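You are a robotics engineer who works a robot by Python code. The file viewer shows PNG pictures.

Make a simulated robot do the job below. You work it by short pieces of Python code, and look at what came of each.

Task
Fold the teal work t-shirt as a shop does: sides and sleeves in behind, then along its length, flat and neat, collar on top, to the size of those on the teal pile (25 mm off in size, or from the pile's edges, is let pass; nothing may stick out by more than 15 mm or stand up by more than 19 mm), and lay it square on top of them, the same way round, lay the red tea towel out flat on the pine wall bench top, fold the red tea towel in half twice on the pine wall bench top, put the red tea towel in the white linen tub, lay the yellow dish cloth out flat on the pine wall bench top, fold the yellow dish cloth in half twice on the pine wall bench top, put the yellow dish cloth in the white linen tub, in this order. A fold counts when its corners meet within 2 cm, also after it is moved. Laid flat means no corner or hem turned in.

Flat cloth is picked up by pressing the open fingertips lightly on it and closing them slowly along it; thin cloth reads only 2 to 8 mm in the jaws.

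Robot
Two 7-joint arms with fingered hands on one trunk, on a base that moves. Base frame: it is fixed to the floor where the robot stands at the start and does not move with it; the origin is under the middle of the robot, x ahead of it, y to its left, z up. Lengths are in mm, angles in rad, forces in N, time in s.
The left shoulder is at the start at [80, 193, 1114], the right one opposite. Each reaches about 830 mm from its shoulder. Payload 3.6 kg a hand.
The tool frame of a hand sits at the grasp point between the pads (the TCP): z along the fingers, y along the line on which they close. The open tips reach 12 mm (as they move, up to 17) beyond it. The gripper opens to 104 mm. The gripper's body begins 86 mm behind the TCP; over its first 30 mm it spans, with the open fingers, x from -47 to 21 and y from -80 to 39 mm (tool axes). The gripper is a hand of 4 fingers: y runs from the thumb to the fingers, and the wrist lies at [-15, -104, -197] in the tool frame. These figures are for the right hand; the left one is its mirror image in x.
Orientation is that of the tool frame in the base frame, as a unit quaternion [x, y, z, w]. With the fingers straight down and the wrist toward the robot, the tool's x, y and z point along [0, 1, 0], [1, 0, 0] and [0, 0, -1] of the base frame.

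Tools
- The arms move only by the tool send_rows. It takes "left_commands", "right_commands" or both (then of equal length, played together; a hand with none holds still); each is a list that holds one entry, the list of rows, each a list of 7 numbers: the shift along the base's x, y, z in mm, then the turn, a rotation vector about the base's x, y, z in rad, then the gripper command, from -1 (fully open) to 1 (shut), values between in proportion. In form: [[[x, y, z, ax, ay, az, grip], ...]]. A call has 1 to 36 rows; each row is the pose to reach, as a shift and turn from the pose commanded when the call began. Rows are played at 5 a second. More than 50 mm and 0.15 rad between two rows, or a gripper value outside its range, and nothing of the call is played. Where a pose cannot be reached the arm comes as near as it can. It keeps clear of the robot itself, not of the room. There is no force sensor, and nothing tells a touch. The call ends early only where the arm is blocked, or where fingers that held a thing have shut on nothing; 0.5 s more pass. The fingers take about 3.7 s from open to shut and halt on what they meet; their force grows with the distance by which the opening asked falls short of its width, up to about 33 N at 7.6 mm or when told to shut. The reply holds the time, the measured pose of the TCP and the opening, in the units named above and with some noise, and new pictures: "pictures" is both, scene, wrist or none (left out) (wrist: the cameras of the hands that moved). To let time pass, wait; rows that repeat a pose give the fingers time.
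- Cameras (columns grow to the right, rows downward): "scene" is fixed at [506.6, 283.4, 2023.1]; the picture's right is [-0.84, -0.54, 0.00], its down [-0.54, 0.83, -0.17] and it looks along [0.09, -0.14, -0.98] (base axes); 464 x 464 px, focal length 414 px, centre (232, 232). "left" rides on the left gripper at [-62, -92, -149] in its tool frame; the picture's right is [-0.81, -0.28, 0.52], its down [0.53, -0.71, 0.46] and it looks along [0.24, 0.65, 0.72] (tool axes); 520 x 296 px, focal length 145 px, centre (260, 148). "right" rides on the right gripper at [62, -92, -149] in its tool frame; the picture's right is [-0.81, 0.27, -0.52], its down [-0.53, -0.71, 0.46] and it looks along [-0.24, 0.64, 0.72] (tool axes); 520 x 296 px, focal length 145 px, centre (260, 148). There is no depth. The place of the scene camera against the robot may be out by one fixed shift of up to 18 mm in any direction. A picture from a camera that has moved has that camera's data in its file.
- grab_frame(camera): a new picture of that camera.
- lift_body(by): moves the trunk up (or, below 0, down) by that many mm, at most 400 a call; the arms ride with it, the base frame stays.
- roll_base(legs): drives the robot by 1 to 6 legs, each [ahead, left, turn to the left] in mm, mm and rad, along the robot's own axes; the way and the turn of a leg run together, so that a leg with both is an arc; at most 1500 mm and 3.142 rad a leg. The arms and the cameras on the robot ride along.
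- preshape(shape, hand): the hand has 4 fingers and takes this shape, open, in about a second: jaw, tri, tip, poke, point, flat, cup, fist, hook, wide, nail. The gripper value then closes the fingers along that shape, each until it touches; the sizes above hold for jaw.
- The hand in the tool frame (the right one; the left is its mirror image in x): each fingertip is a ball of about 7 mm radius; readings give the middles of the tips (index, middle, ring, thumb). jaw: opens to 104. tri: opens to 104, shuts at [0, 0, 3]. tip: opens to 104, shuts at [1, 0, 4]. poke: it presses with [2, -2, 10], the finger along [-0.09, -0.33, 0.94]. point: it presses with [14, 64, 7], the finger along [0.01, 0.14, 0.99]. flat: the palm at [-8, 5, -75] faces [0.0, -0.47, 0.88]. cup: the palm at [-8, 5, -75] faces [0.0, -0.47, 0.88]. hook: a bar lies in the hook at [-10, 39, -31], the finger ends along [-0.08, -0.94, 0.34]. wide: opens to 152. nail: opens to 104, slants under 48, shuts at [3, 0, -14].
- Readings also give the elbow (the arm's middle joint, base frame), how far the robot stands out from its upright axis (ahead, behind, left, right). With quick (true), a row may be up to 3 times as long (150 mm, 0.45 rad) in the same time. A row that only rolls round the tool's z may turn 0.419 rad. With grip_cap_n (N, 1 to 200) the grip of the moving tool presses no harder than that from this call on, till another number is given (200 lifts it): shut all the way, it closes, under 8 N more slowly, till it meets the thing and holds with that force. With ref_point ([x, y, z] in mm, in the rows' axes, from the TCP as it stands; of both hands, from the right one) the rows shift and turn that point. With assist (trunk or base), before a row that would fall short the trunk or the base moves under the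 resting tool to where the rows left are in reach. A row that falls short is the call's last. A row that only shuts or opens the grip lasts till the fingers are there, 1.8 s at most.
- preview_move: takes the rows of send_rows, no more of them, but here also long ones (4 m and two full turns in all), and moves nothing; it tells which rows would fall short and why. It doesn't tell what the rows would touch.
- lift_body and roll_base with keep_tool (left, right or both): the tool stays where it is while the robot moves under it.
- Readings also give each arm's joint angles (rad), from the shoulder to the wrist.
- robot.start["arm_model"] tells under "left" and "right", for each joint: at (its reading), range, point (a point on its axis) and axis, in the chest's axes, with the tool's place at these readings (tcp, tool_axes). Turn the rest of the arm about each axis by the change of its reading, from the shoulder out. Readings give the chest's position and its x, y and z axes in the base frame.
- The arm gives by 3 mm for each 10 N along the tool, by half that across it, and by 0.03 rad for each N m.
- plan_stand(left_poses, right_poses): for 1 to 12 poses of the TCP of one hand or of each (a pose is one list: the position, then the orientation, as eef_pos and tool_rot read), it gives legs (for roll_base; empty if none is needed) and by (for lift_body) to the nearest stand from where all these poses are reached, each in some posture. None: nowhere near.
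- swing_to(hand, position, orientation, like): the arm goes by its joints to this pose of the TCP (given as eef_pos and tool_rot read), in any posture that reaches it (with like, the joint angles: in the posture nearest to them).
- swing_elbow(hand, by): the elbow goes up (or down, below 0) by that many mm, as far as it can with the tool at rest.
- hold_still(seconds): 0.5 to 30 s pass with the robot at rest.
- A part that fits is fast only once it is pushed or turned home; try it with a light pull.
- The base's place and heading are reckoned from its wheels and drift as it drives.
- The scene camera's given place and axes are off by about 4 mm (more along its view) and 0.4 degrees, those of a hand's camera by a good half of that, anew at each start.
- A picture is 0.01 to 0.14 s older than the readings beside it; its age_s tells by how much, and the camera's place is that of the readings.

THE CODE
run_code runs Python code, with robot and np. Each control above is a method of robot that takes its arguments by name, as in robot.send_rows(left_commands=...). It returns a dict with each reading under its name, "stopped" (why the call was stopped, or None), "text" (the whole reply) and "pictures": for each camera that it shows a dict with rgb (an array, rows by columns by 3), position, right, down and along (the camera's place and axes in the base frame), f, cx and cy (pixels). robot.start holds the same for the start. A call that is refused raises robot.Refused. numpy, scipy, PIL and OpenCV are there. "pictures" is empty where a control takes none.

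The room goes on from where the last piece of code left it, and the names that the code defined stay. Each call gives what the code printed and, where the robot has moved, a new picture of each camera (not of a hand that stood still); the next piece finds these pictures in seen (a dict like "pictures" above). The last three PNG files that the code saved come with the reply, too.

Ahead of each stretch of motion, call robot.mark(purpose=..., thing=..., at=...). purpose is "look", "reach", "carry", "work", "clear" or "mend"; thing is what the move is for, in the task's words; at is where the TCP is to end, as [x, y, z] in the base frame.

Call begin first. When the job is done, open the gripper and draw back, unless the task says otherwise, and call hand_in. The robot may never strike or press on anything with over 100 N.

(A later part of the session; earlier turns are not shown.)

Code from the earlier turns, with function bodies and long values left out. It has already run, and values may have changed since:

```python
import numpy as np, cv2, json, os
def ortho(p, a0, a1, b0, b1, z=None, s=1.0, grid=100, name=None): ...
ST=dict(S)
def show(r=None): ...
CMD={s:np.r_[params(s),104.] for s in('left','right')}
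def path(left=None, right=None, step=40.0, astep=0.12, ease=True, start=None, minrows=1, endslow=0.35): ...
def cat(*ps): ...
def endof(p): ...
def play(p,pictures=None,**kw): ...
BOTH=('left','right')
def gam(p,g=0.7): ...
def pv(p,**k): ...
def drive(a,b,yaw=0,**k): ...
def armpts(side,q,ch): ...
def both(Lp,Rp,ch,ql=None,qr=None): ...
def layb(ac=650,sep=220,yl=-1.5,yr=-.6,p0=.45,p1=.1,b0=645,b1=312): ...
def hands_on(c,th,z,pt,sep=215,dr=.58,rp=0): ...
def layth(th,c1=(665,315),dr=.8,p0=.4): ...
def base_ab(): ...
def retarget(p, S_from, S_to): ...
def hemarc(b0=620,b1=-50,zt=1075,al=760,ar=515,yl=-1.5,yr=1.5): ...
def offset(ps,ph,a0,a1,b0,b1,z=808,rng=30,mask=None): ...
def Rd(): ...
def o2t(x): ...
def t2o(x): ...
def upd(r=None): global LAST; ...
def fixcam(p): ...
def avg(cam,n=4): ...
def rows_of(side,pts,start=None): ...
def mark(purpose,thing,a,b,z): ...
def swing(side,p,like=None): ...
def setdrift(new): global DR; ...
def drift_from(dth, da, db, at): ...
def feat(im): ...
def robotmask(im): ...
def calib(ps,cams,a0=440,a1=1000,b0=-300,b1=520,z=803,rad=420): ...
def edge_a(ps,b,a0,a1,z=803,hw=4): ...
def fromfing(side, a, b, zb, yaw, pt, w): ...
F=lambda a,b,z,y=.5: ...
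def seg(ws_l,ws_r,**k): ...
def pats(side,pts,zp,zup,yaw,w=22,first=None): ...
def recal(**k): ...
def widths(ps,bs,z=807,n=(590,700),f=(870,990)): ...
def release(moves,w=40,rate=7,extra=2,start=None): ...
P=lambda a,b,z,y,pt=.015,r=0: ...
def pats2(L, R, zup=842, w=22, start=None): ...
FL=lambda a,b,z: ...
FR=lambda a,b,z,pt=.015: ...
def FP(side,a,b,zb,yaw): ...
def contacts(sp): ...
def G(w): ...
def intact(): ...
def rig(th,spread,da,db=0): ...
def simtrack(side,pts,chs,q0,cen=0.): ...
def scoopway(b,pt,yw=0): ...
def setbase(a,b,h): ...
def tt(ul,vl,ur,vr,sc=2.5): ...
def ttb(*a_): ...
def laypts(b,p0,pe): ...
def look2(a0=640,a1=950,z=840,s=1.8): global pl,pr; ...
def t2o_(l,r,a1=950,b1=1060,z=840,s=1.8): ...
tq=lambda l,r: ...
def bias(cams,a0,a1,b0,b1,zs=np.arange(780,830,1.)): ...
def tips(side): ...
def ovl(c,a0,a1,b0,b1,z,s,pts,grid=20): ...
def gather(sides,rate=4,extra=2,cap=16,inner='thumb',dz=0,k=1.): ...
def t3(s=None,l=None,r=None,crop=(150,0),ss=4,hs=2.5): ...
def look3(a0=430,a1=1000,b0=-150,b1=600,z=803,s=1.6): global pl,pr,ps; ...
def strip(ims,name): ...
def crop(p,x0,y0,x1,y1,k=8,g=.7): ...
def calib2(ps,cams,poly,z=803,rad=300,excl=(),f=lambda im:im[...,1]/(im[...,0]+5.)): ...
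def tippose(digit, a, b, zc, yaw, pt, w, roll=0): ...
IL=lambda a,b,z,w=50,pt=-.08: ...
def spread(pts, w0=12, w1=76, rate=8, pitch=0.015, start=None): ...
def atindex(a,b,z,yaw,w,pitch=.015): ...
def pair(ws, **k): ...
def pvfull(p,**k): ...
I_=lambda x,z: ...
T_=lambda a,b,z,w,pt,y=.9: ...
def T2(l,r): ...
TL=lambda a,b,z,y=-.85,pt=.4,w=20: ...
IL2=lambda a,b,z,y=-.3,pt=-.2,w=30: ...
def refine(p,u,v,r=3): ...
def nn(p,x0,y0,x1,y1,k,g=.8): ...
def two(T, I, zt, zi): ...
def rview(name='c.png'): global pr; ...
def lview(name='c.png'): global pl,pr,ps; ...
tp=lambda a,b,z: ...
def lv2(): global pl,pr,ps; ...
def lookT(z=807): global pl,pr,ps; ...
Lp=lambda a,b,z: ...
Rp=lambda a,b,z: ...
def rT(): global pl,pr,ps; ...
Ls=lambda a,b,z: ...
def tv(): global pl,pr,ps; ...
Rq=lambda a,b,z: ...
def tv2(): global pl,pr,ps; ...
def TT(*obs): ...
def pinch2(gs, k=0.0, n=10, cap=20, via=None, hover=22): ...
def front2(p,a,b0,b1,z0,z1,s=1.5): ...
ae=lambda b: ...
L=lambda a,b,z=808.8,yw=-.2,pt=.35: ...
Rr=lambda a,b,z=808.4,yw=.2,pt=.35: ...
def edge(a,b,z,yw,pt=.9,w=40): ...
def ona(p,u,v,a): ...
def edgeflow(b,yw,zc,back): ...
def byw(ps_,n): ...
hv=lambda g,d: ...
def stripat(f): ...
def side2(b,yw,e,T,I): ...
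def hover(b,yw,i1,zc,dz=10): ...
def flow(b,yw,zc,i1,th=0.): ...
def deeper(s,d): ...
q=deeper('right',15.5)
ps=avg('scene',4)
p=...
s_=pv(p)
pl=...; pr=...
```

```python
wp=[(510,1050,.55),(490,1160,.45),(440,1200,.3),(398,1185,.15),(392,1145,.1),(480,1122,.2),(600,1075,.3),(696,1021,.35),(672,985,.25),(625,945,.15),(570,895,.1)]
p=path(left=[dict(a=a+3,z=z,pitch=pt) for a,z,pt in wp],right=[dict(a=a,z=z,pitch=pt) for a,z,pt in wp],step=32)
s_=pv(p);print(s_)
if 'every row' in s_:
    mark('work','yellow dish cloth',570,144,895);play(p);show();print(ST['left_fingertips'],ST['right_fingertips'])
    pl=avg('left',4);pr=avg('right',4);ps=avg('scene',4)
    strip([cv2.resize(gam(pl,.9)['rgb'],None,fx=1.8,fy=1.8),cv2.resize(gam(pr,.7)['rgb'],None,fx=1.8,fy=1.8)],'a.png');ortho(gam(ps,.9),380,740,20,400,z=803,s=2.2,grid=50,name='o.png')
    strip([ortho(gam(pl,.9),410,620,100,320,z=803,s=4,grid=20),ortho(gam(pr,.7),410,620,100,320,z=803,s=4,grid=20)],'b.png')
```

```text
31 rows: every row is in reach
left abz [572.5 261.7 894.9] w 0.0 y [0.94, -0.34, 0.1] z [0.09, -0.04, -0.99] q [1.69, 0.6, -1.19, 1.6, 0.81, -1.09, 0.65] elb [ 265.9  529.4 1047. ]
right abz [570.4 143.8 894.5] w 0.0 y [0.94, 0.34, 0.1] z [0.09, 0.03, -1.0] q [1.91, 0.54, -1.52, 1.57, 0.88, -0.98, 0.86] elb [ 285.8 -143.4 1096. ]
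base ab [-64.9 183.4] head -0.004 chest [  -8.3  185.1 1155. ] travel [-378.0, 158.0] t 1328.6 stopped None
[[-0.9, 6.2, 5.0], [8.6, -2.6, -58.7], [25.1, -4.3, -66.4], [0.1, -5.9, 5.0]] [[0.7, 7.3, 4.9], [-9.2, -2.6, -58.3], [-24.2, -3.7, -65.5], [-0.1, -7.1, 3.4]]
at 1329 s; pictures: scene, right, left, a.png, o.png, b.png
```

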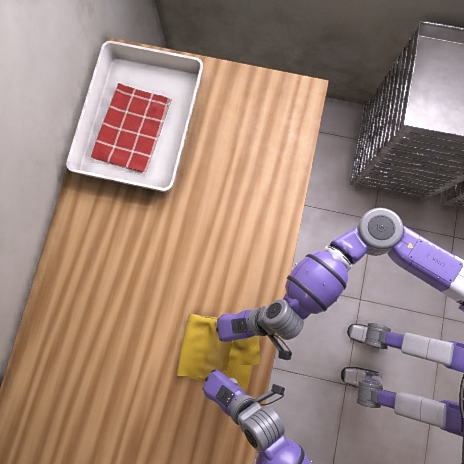

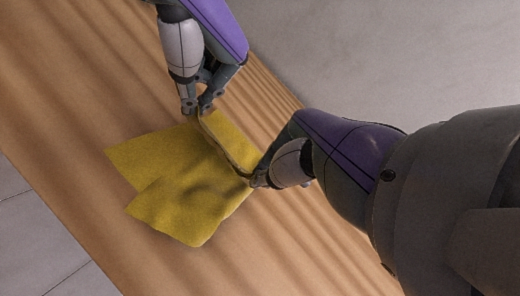

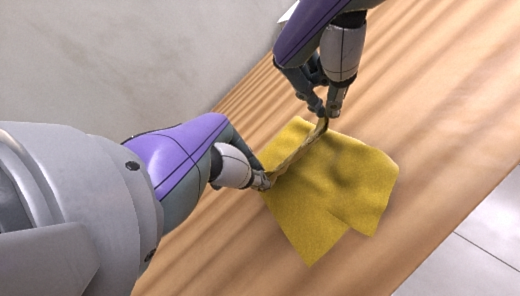

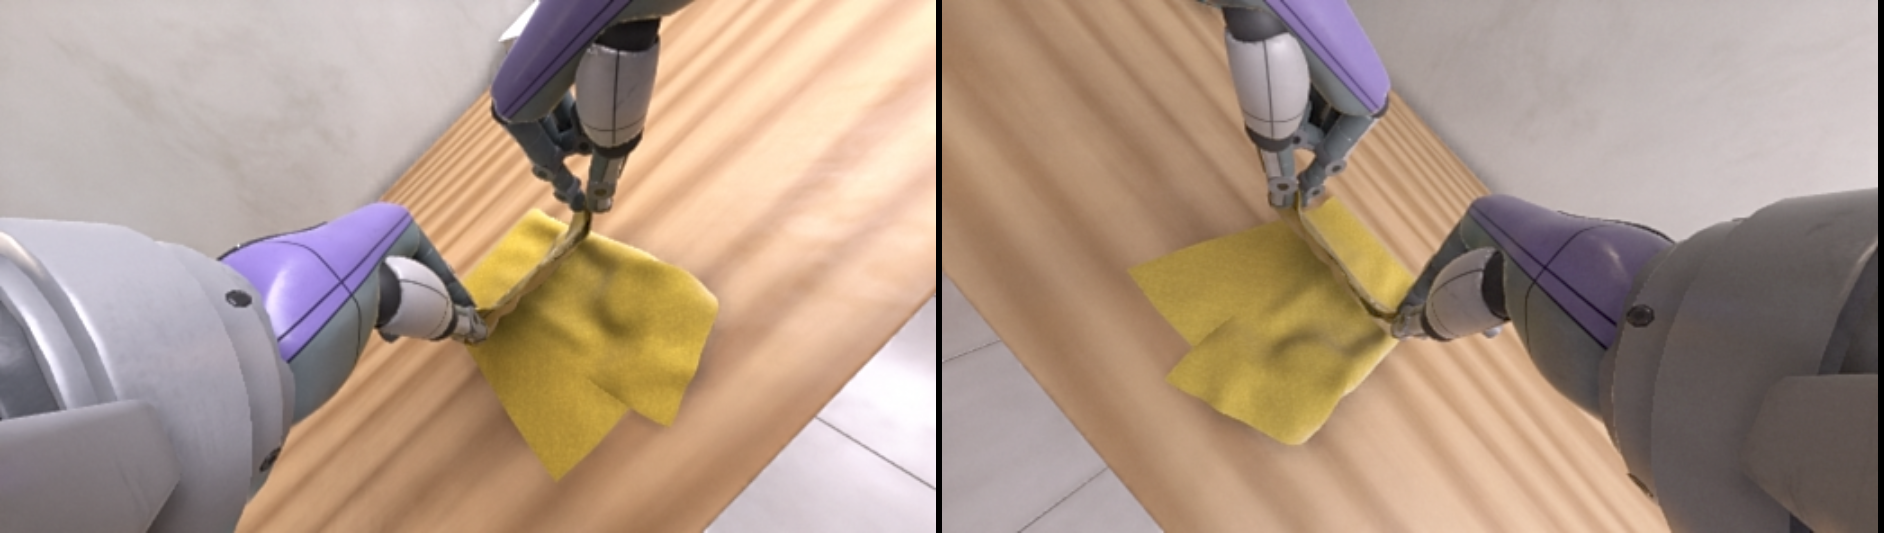

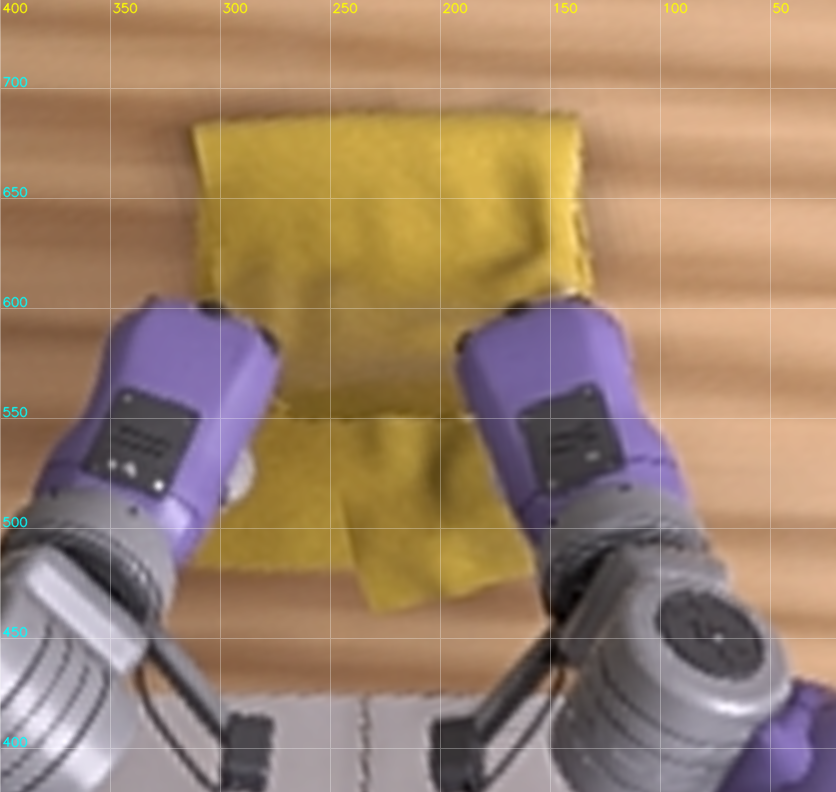

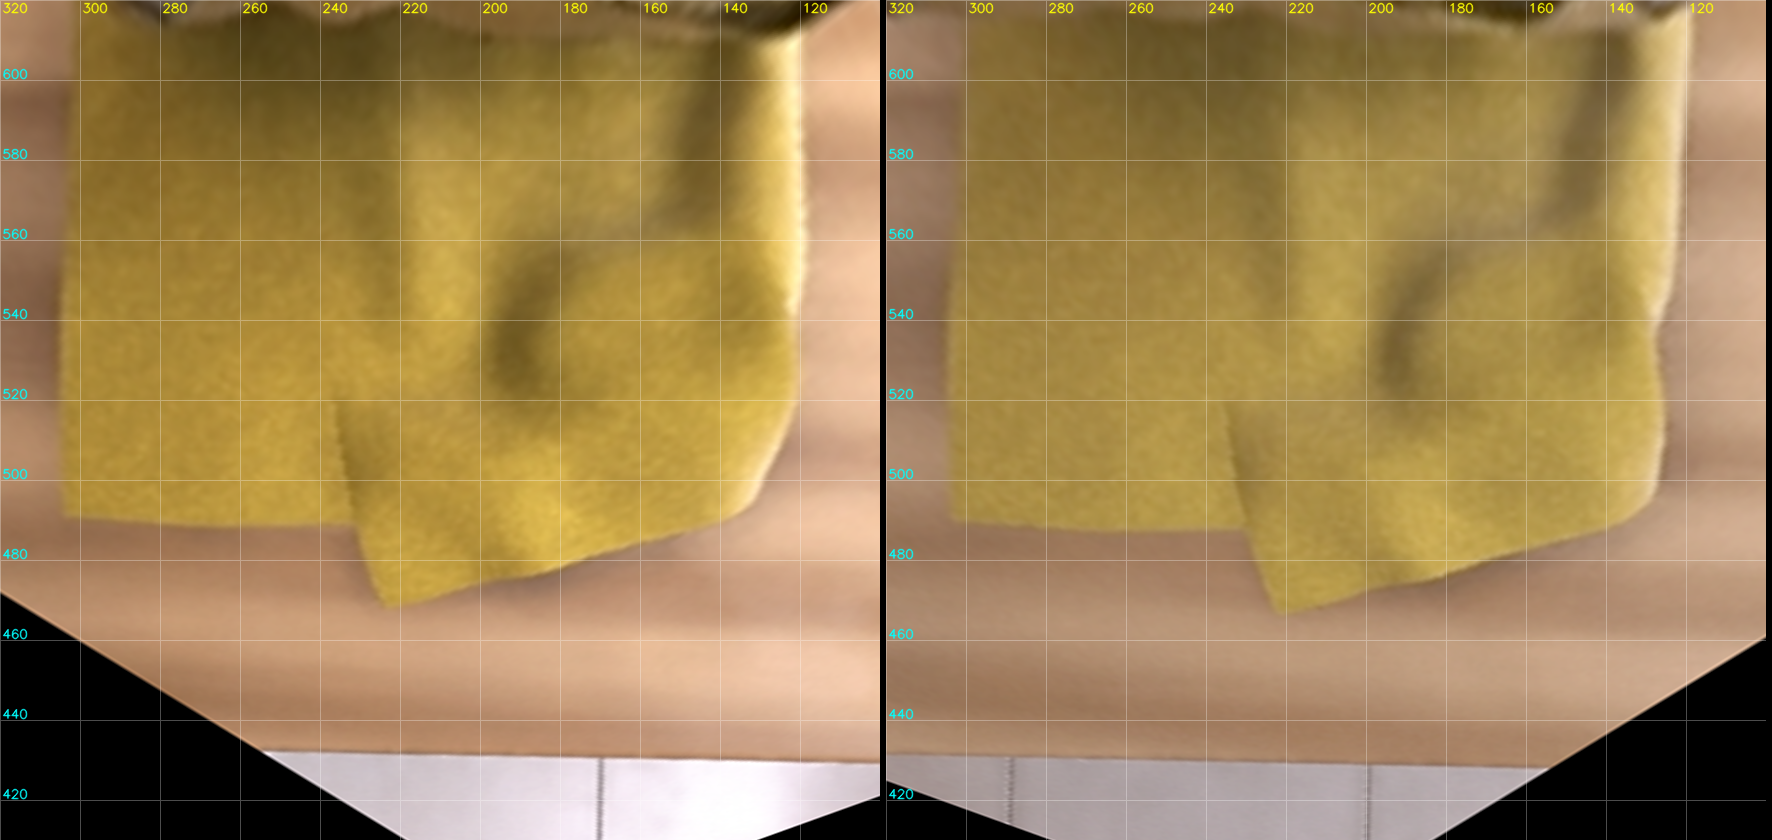

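```python
mark('mend','yellow dish cloth',860,150,820)
p=path(left=[dict(a=580,b=268,z=945,pitch=.1)],right=[dict(a=577,b=150,z=945,pitch=.1)],step=30);play(p)
r=drive(110,200,0);show()
c=CMD['right'];print(np.round(c,1))
wp=[(805,890,0),(852,835,-.12),(862,817,-.15)]
for dpt in (0,.1,.2,.3):
    p=path(left=[dict(a=a+3,b=278,z=z,pitch=pt+dpt) for a,z,pt in wp],right=[dict(a=a,b=160,z=z,pitch=pt+dpt) for a,z,pt in wp],step=25);s_=pv(p);print(dpt,s_[:150])
    if 'every row' in s_:break
ps=avg('scene',4);ortho(gam(ps,.9),420,900,20,400,z=803,s=2,grid=50,name='o.png')
```

```text
left abz [755.2 278.7 944.3] w 0.0 y [0.93, -0.34, 0.1] z [0.09, -0.04, -0.99] q [1.77, 0.59, -1.15, 1.59, 0.9, -1.17, 0.6] elb [ 448.9  541.6 1070. ]
right abz [752.2 161.3 944.1] w 0.0 y [0.94, 0.33, 0.1] z [0.09, 0.03, -1.0] q [2.0, 0.52, -1.49, 1.55, 0.98, -1.04, 0.81] elb [ 465.3 -125.1 1122. ]
base ab [109.7 199.6] head -0.006 chest [ 166.6  199.1 1154.8] travel [-378.0, 158.0] t 1331.7 stopped None
[752.2 161.3 944.1   0.3   0.1   0.    0. ]
0 9 rows: left hand would fall short: row 7, 8, 9 (row 7: the arm is stretched; short by 5.0 mm and 0.017 rad; the last pose is in reach with the trunk 
0.1 9 rows: left hand would fall short: row 9 (row 9: the arm is stretched; short by 11.0 mm and 0.017 rad; the last pose is in reach with the trunk moved
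0.2 9 rows: every row is in reach
at 1332 s; pictures: scene, right, left, o.png
```

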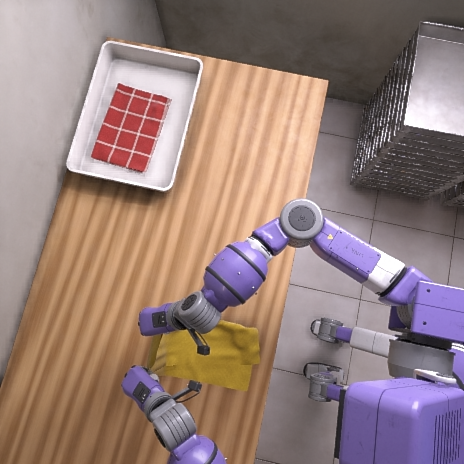

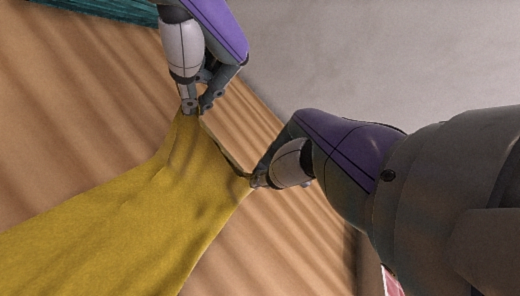

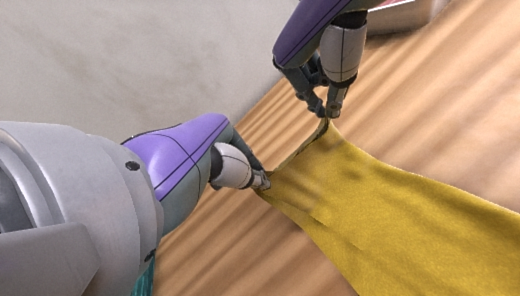

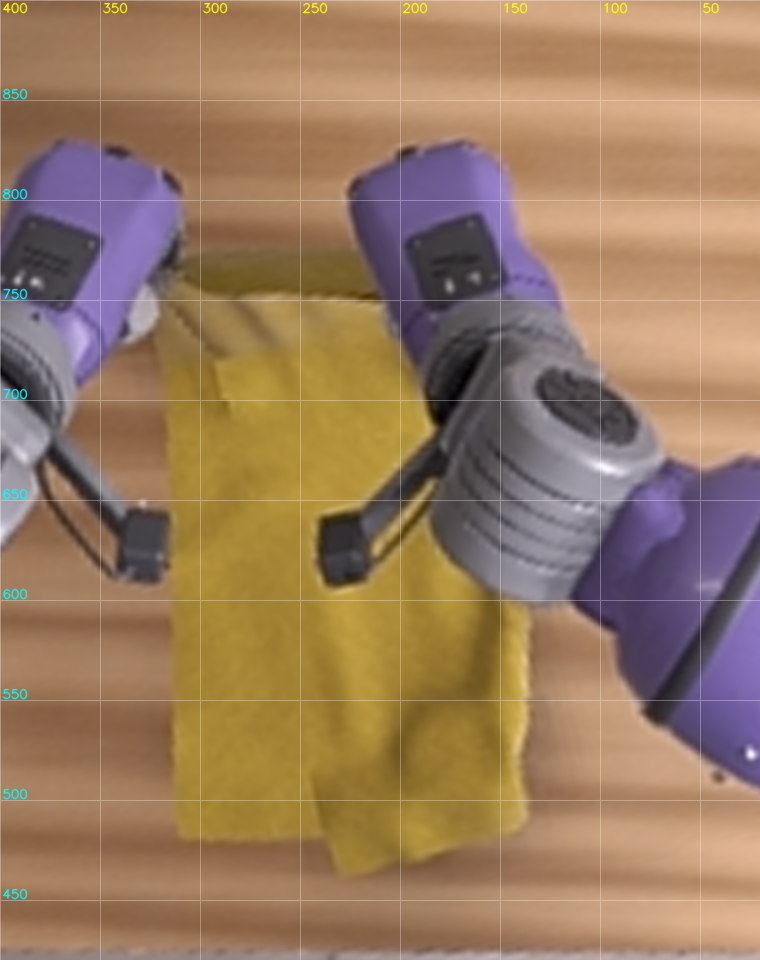

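```python
e=endof(p)
def outrel(s,w=20,zt=814.,sweep=26):
    c=e[s];T0=np.array([c[0]-7*np.cos(c[3]),c[1]-7*np.sin(c[3])]);rows=[]
    for i,(da,ww,pt,z) in enumerate(((0,5,.1,zt+1),(0,10,.16,zt),(2,15,.23,zt),(6,w,.3,zt),(12,w,.36,zt),(19,w,.42,zt),(sweep,w,.47,zt),(sweep,w,.47,zt+8),(sweep-12,w,.45,zt+28))):
        rows.append(tippose('thumb',T0[0]+da,T0[1],z,c[3],pt,ww))
    return np.array(rows)
p2={s:outrel(s) for s in BOTH}
p3=path(left=[dict(a=720,b=340,z=880,pitch=.3,w=24)],right=[dict(a=720,b=110,z=880,pitch=.3,w=24)],start=endof(p2),step=38)
q=cat(p,p2,p3);s_=pv(q);print(s_)
if 'every row' in s_:
    play(q);show()
    pl=avg('left',4);pr=avg('right',4);ps=avg('scene',6)
    ortho(gam(ps,.9),420,920,20,420,z=803,s=2,grid=50,name='o.png');strip([cv2.resize(gam(pl,.9)['rgb'],None,fx=1.8,fy=1.8),cv2.resize(gam(pr,.7)['rgb'],None,fx=1.8,fy=1.8)],'a.png')
```

```text
25 rows: every row is in reach
left abz [719.7 339.9 880.9] w 22.6 y [0.9, -0.33, 0.3] z [0.28, -0.1, -0.95] q [1.39, 0.85, -0.99, 1.86, 0.61, -0.9, 0.67] elb [ 368.1  608.1 1012. ]
right abz [719.4 110.1 881. ] w 22.1 y [0.9, 0.32, 0.29] z [0.28, 0.1, -0.96] q [1.69, 0.77, -1.38, 1.84, 0.53, -0.89, 0.98] elb [ 406.6 -191.5 1053. ]
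base ab [110.2 199.7] head -0.006 chest [ 166.4  199.1 1154.2] travel [-378.0, 158.0] t 1337.8 stopped None
at 1338 s; pictures: scene, right, left, o.png, a.png
```

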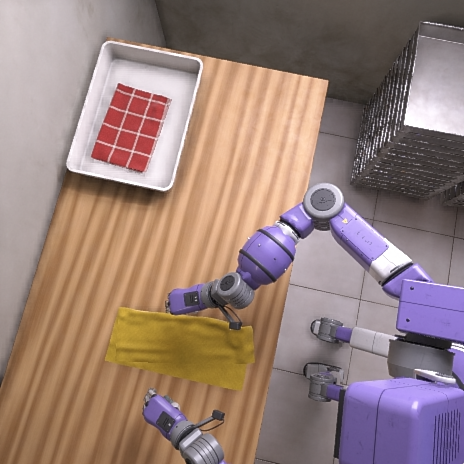

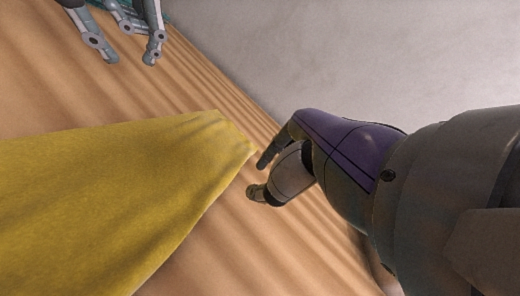

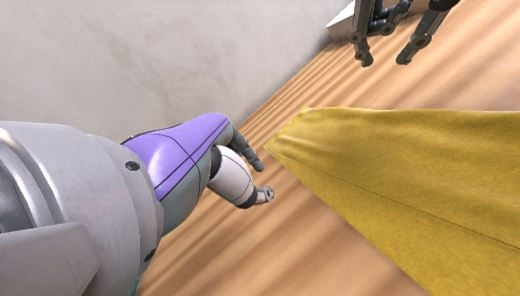

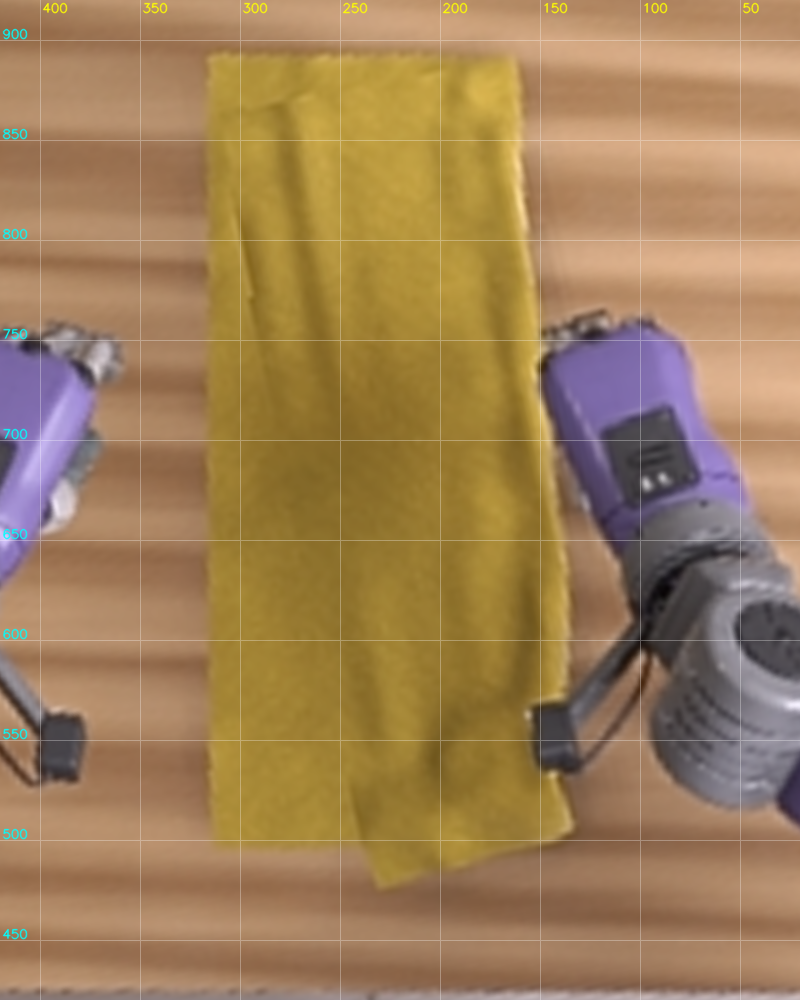

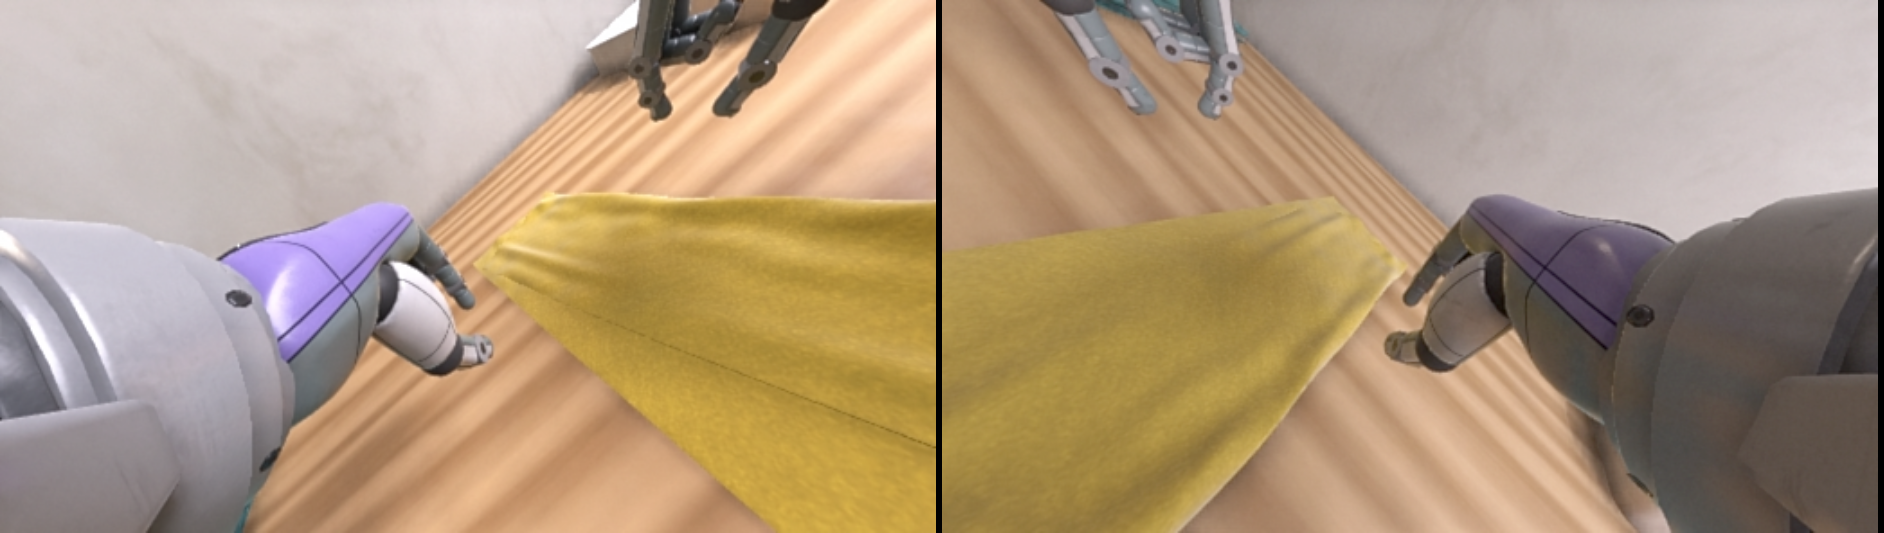

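```python
mark('mend','yellow dish cloth',545,290,845)
r=drive(-65,215,0)
Lt=lambda a,b,z=808.8,yw=-.35,pt=.35:tippose('thumb',a,b,z,yw,pt,24)
Rt=lambda a,b,z=809.9,yw=.35,pt=.35:tippose('thumb',a,b,z,yw,pt,24)
p=path(left=[Lt(525,292,838)],right=[Rt(528,160,842)],step=30);print(pv(p));play(p);show()
pl=avg('left',6);pr=avg('right',6)
strip([ortho(gam(pl,.9),410,620,110,330,z=803,s=4,grid=20),ortho(gam(pr,.7),410,620,110,330,z=803,s=4,grid=20)],'b.png')
```

```text
5 rows: every row is in reach
left abz [542.4 285.8 847.2] w 22.6 y [0.88, -0.32, 0.34] z [0.32, -0.12, -0.94] q [1.31, 0.65, -1.01, 1.82, 0.36, -0.92, 0.78] elb [206.3 578.  970. ]
right abz [545.1 165.9 850.9] w 22.1 y [0.88, 0.33, 0.34] z [0.32, 0.12, -0.94] q [1.59, 0.66, -1.38, 1.79, 0.34, -0.88, 1.06] elb [ 239.2 -147.8 1022. ]
base ab [-67.6 214.9] head -0.007 chest [  -9.7  215.8 1154.2] travel [-378.0, 158.0] t 1341.8 stopped None
at 1342 s; pictures: scene, right, left, b.png
```

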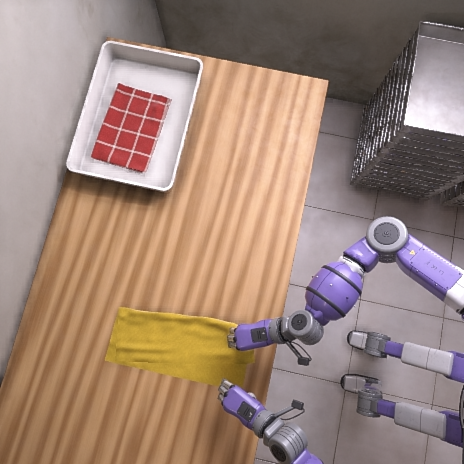

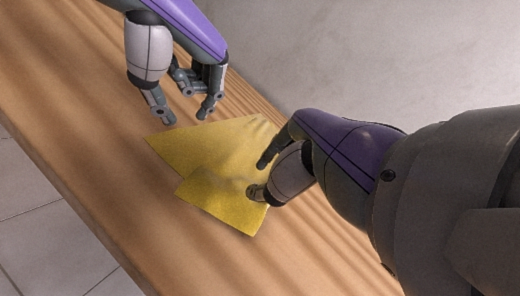

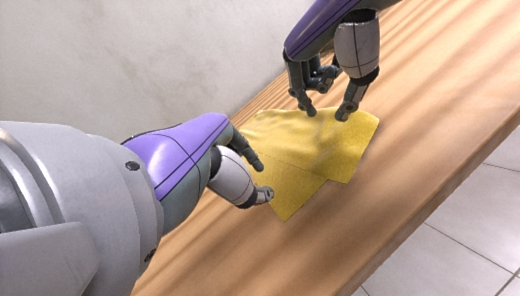

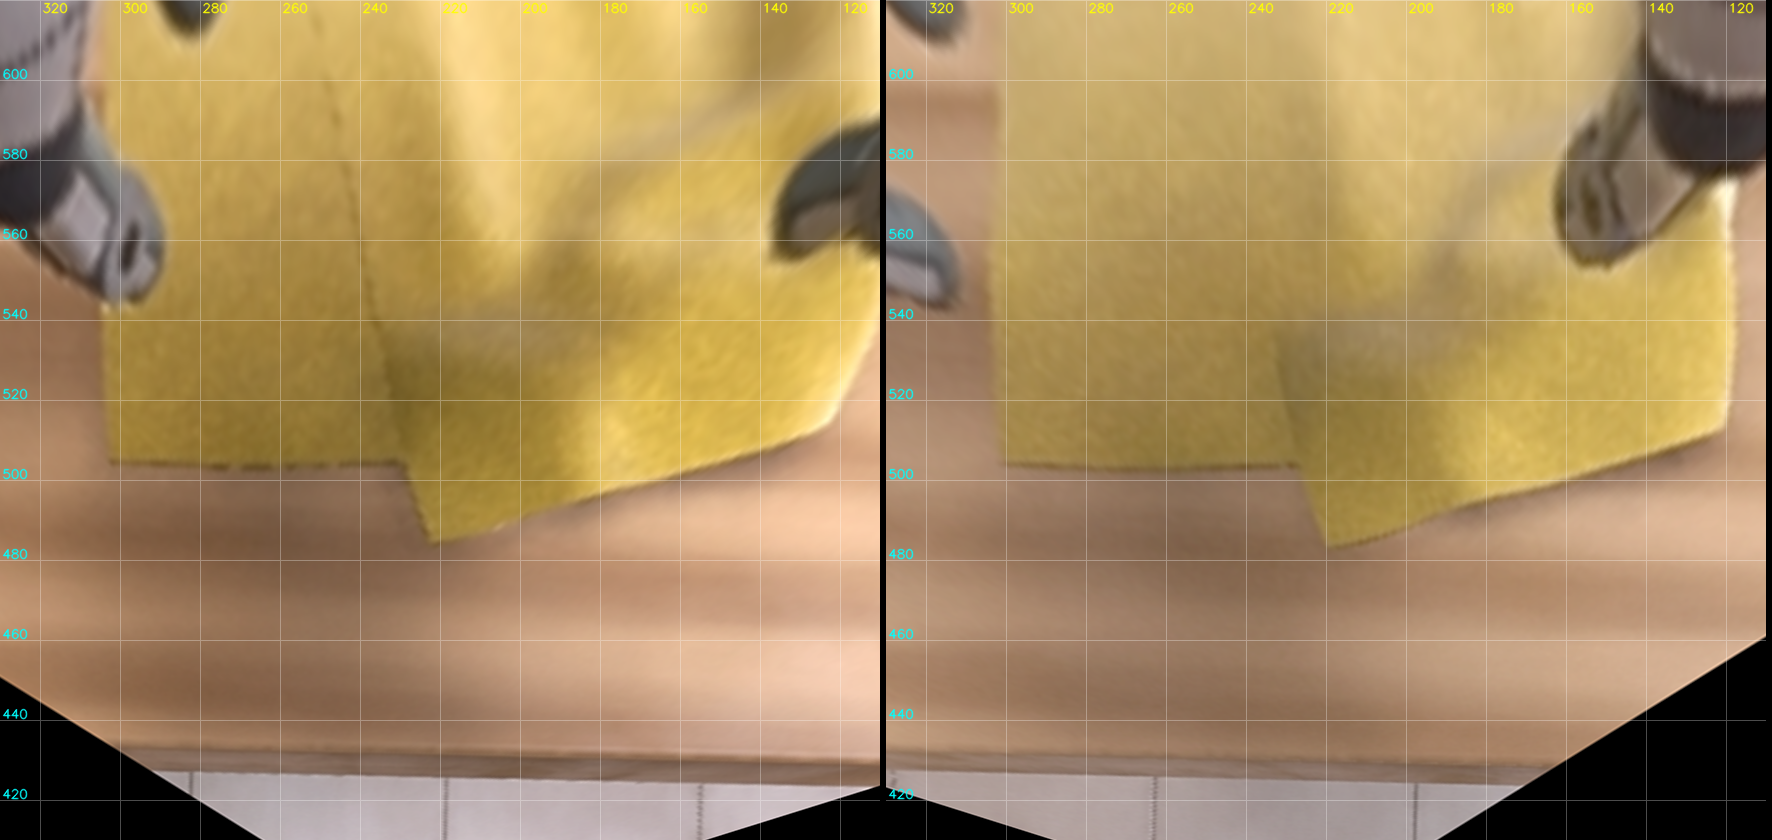

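```python
ae=lambda b:431+.027*(b-220)
p1=path(left=[Lt(525,288)],right=[Rt(528,158)],step=16,endslow=.25)
p2=path(left=[Lt(470,288)],right=[Rt(473,158)],step=16,start=endof(p1))
hl=side2(208,-.15,ae(208),(-15,796),(16,819))
p3=path(left=[Lt(468,288,826),side2(240,-.25,ae(240),(-16,822),(16,842)),hl],right=[Rt(471,156,828),Rt(470,90,850),Rt(480,40,860,.4,.3)],step=26,start=endof(p2),endslow=.25)
q=cat(p1,p2,p3);s_=pv(q);print(s_)
if 'every row' in s_:
    mark('mend','yellow dish cloth',*hl[:3]);play(q);show();print(tips('left'))
    pl=avg('left',6);pr=avg('right',6)
    strip([ortho(gam(pl,.9),400,560,110,330,z=802,s=4,grid=20),ortho(gam(pr,.7),400,560,110,330,z=802,s=4,grid=20)],'b.png')
    strip([nn(pl,220,80,420,240,4.5,.9),nn(pr,80,40,280,200,4.5,.6)],'a.png')
```

```text
18 rows: every row is in reach
left abz [430.6 210.6 810.1] w 23.7 y [0.79, -0.12, 0.61] z [0.6, -0.09, -0.79] q [0.83, 0.44, -1.08, 2.05, -0.67, -1.13, 1.2] elb [111.7 516.9 869. ]
right abz [497.6  46.6 868.8] w 23.1 y [0.88, 0.37, 0.3] z [0.27, 0.12, -0.96] q [1.63, 1.08, -1.4, 2.0, 0.59, -0.68, 0.89] elb [ 162.9 -238.5 1072. ]
base ab [-67.6 214.9] head -0.007 chest [  -9.7  215.8 1154.1] travel [-378.0, 158.0] t 1346.0 stopped None
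[[447.9, 207.3, 818.9], [417.1, 212.9, 795.2]]
at 1346 s; pictures: scene, right, left, b.png, a.png
```

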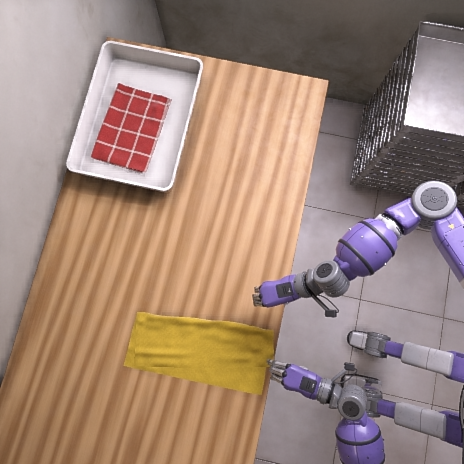

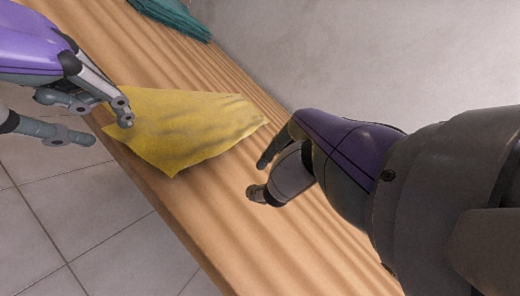

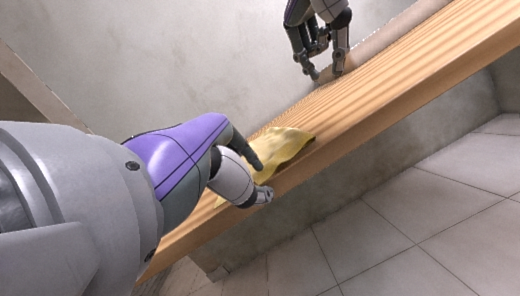

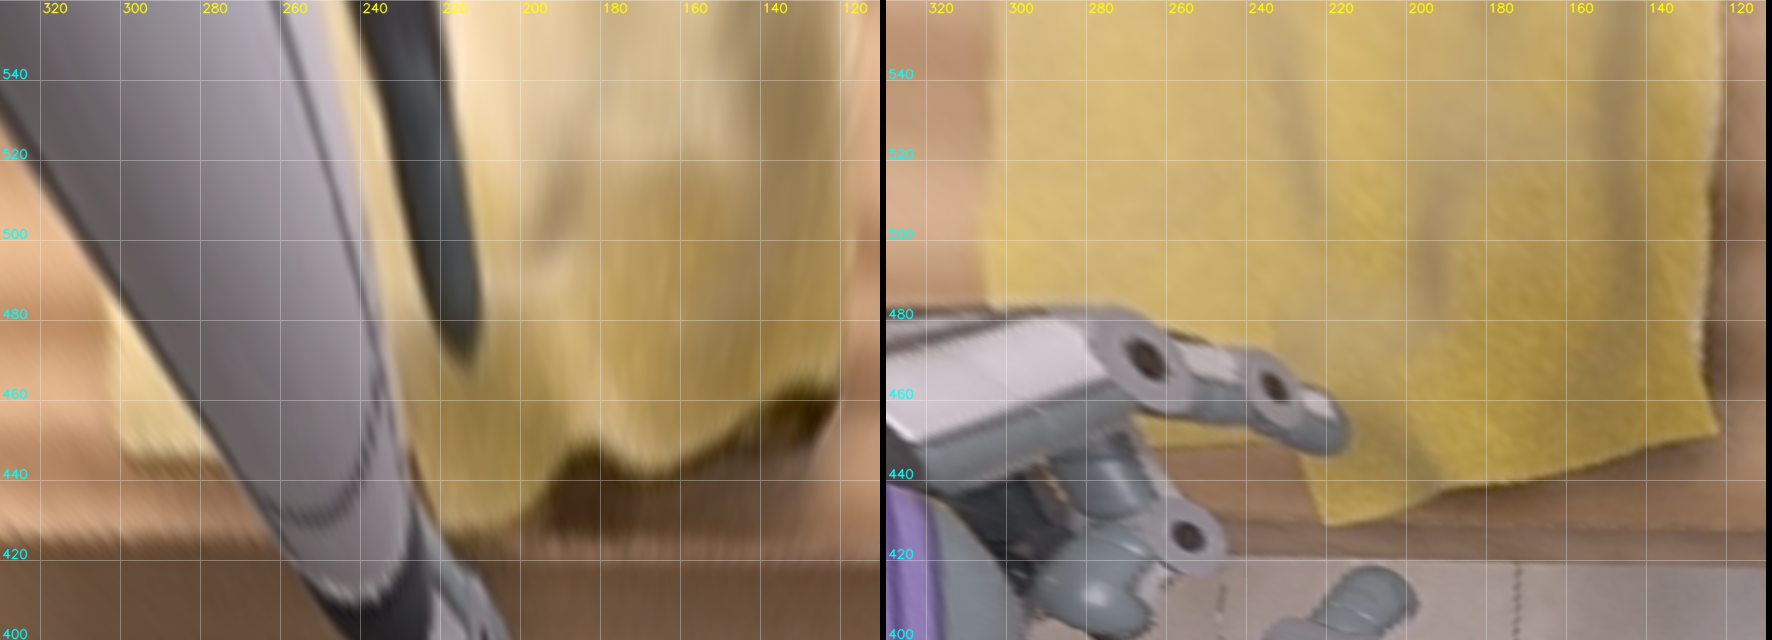

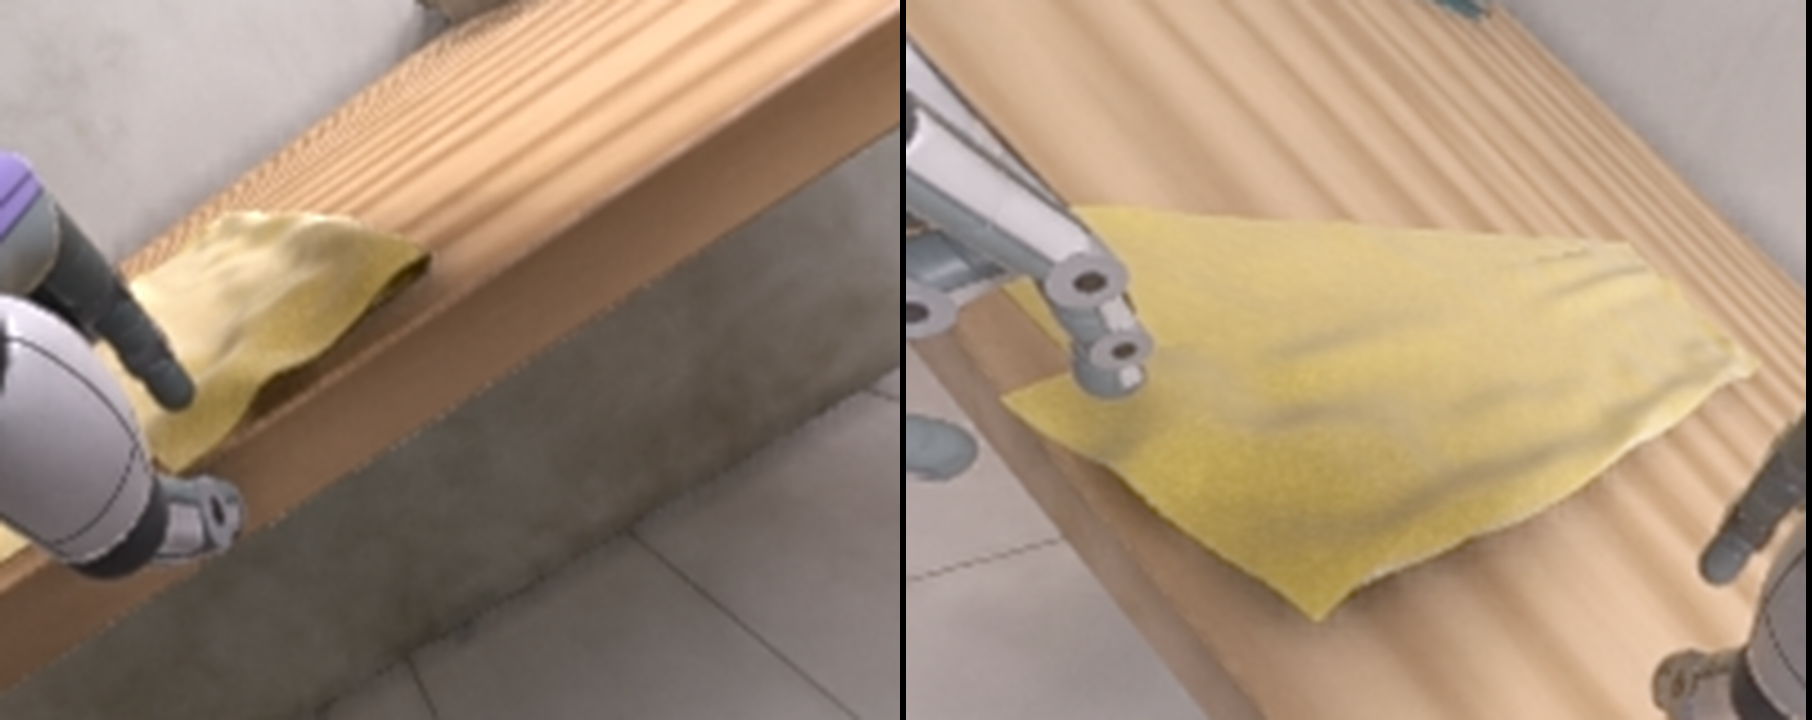

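```python
ae=lambda b:429.8+.027*(b-220)
b_=210;S=lambda T,I:side2(b_,-.15,ae(b_),T,I)
c=np.array([S((-10,782),(15,808.4)),S((-9.5,784),(8,808.4)),S((-9.5,787),(2,808.5)),S((-11,791),(-2,809.3)),S((-12.5,795),(-4,810)),S((-12.5,798.5),(-4.5,810))]);c[-1,6]=0;print(np.round(c,2))
p1=path(left=[tuple(c[0])],step=8,endslow=.3)
q=cat(p1,dict(left=byw(c,6)));q['left']=np.vstack([q['left'],q['left'][-1:]]);s_=pv(q);print(s_)
if 'every row' in s_:
    play(q,grip_cap_n=20);show();print(ST['left_fingertips'],tips('left'))
    pl=avg('left',4);pr=avg('right',4)
    strip([nn(pl,220,100,380,220,5.5,.9),nn(pr,70,80,200,190,6.5,.6)],'a.png');ortho(gam(pr,.7),390,560,110,330,z=803,s=4,grid=20,name='b.png')
```

```text
[[430.1 212.2 797.9  -0.1   0.8   0.   22.6]
 [426.5 211.7 798.6  -0.1   1.    0.   16.1]
 [423.2 211.3 799.8  -0.1   1.1   0.   10.4]
 [420.4 211.1 802.1  -0.1   1.1   0.    6.4]
 [418.7 211.  804.6  -0.1   1.1   0.    3.3]
 [418.6 211.  806.5  -0.1   1.    0.    0. ]]
13 rows: every row is in reach
left abz [419.  211.3 805.9] w 0.0 y [0.52, -0.08, 0.85] z [0.84, -0.12, -0.52] q [0.71, 0.44, -1.14, 1.86, -1.36, -1.01, 1.68] elb [ 75.6 517.  858. ]
right abz [497.5  46.7 868.7] w 23.1 y [0.88, 0.37, 0.3] z [0.27, 0.12, -0.96] q [1.63, 1.08, -1.4, 2.0, 0.59, -0.68, 0.89] elb [ 162.9 -238.5 1072. ]
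base ab [-67.6 214.9] head -0.007 chest [  -9.7  215.8 1154.4] travel [-378.0, 158.0] t 1349.1 stopped None
[[-1.8, 4.7, 3.9], [9.5, -4.0, -49.5], [24.4, -6.8, -58.9], [1.3, -5.1, 4.4]] [[424.5, 208.7, 807.9], [420.3, 212.5, 799.3]]
at 1349 s; pictures: scene, left, a.png, b.png
```

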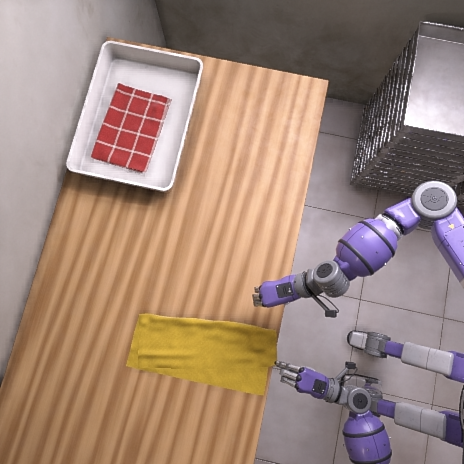

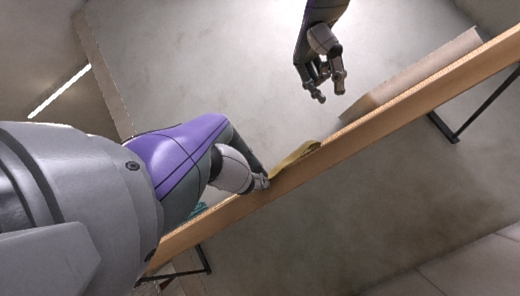

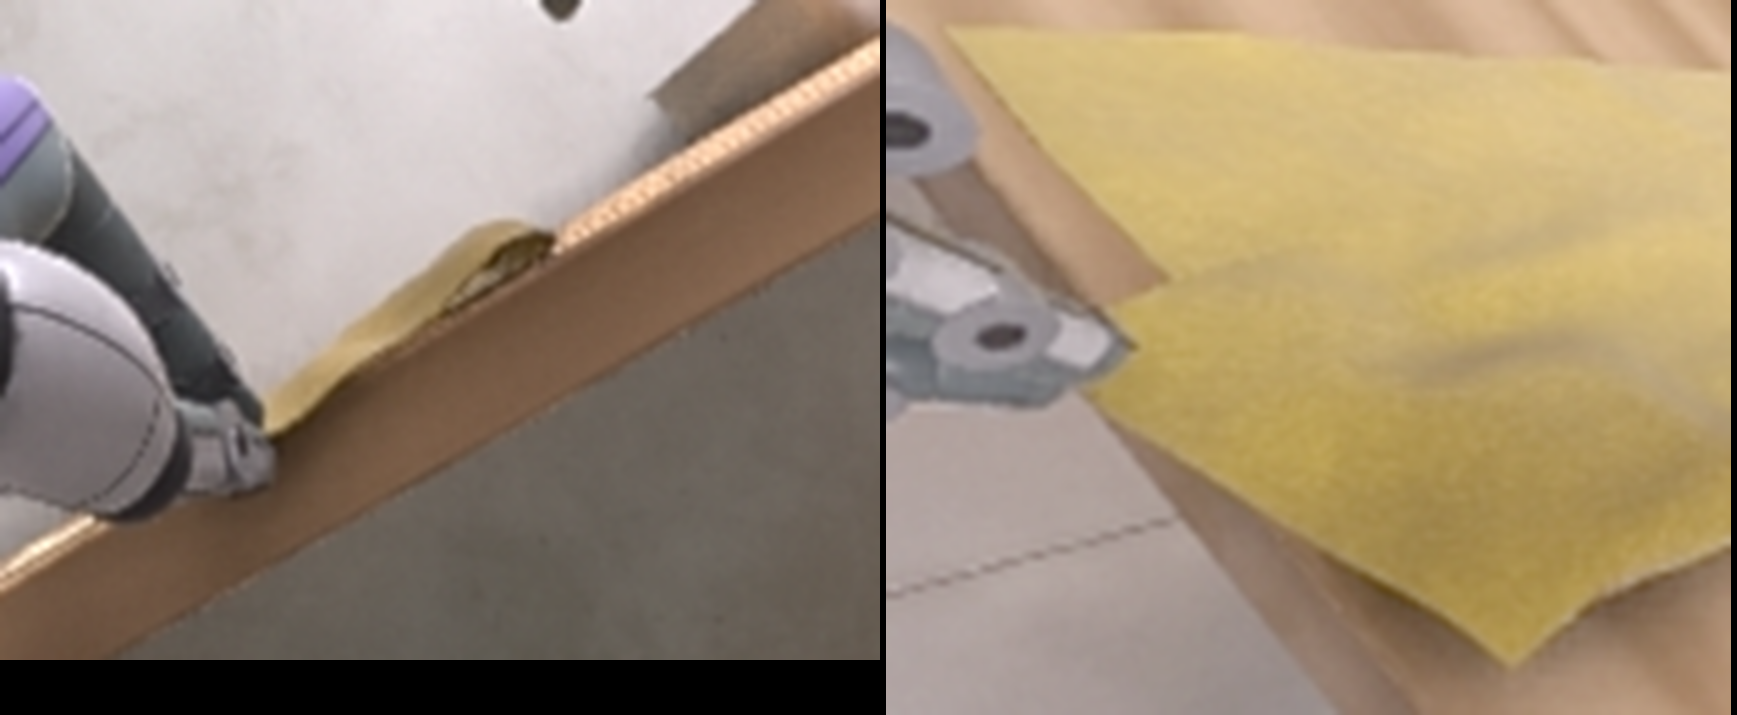

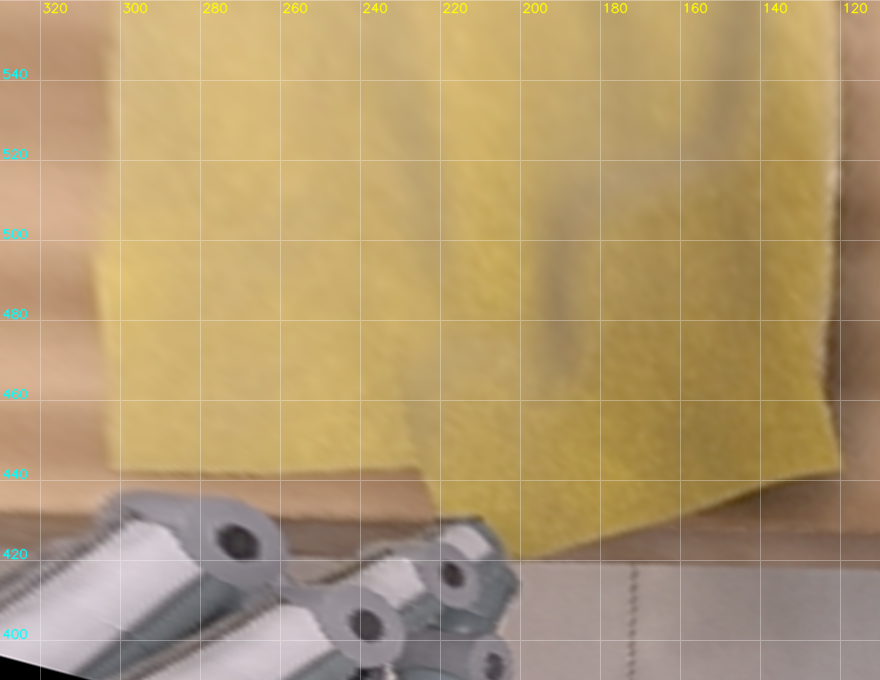

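```python
p=path(left=[dict(a=421,z=818),dict(a=428,b=228,z=835,pitch=.85)],step=10);print(pv(p));play(p);show();print(ST['left_fingertips'])
pl=avg('left',4);pr=avg('right',4)
strip([nn(pl,220,100,380,220,5.5,.9),nn(pr,50,50,200,190,5.5,.6)],'a.png');ortho(gam(pr,.7),390,560,110,330,z=803,s=4,grid=20,name='b.png')
```

```text
6 rows: every row is in reach
left abz [428.7 228.1 834.6] w 0.0 y [0.65, -0.1, 0.75] z [0.74, -0.12, -0.66] q [0.74, 0.5, -1.06, 2.07, -0.95, -1.02, 1.35] elb [ 86.2 533.8 868. ]
right abz [497.4  46.7 868.6] w 23.1 y [0.88, 0.37, 0.3] z [0.27, 0.12, -0.96] q [1.63, 1.08, -1.4, 2.0, 0.59, -0.68, 0.89] elb [ 162.9 -238.5 1072. ]
base ab [-67.6 214.9] head -0.007 chest [  -9.8  215.8 1154.4] travel [-378.0, 158.0] t 1350.8 stopped None
[[-4.1, -3.0, 0.2], [8.6, -4.6, -50.1], [25.2, -7.0, -56.9], [6.8, 1.2, 1.7]]
at 1351 s; pictures: scene, left, a.png, b.png
```

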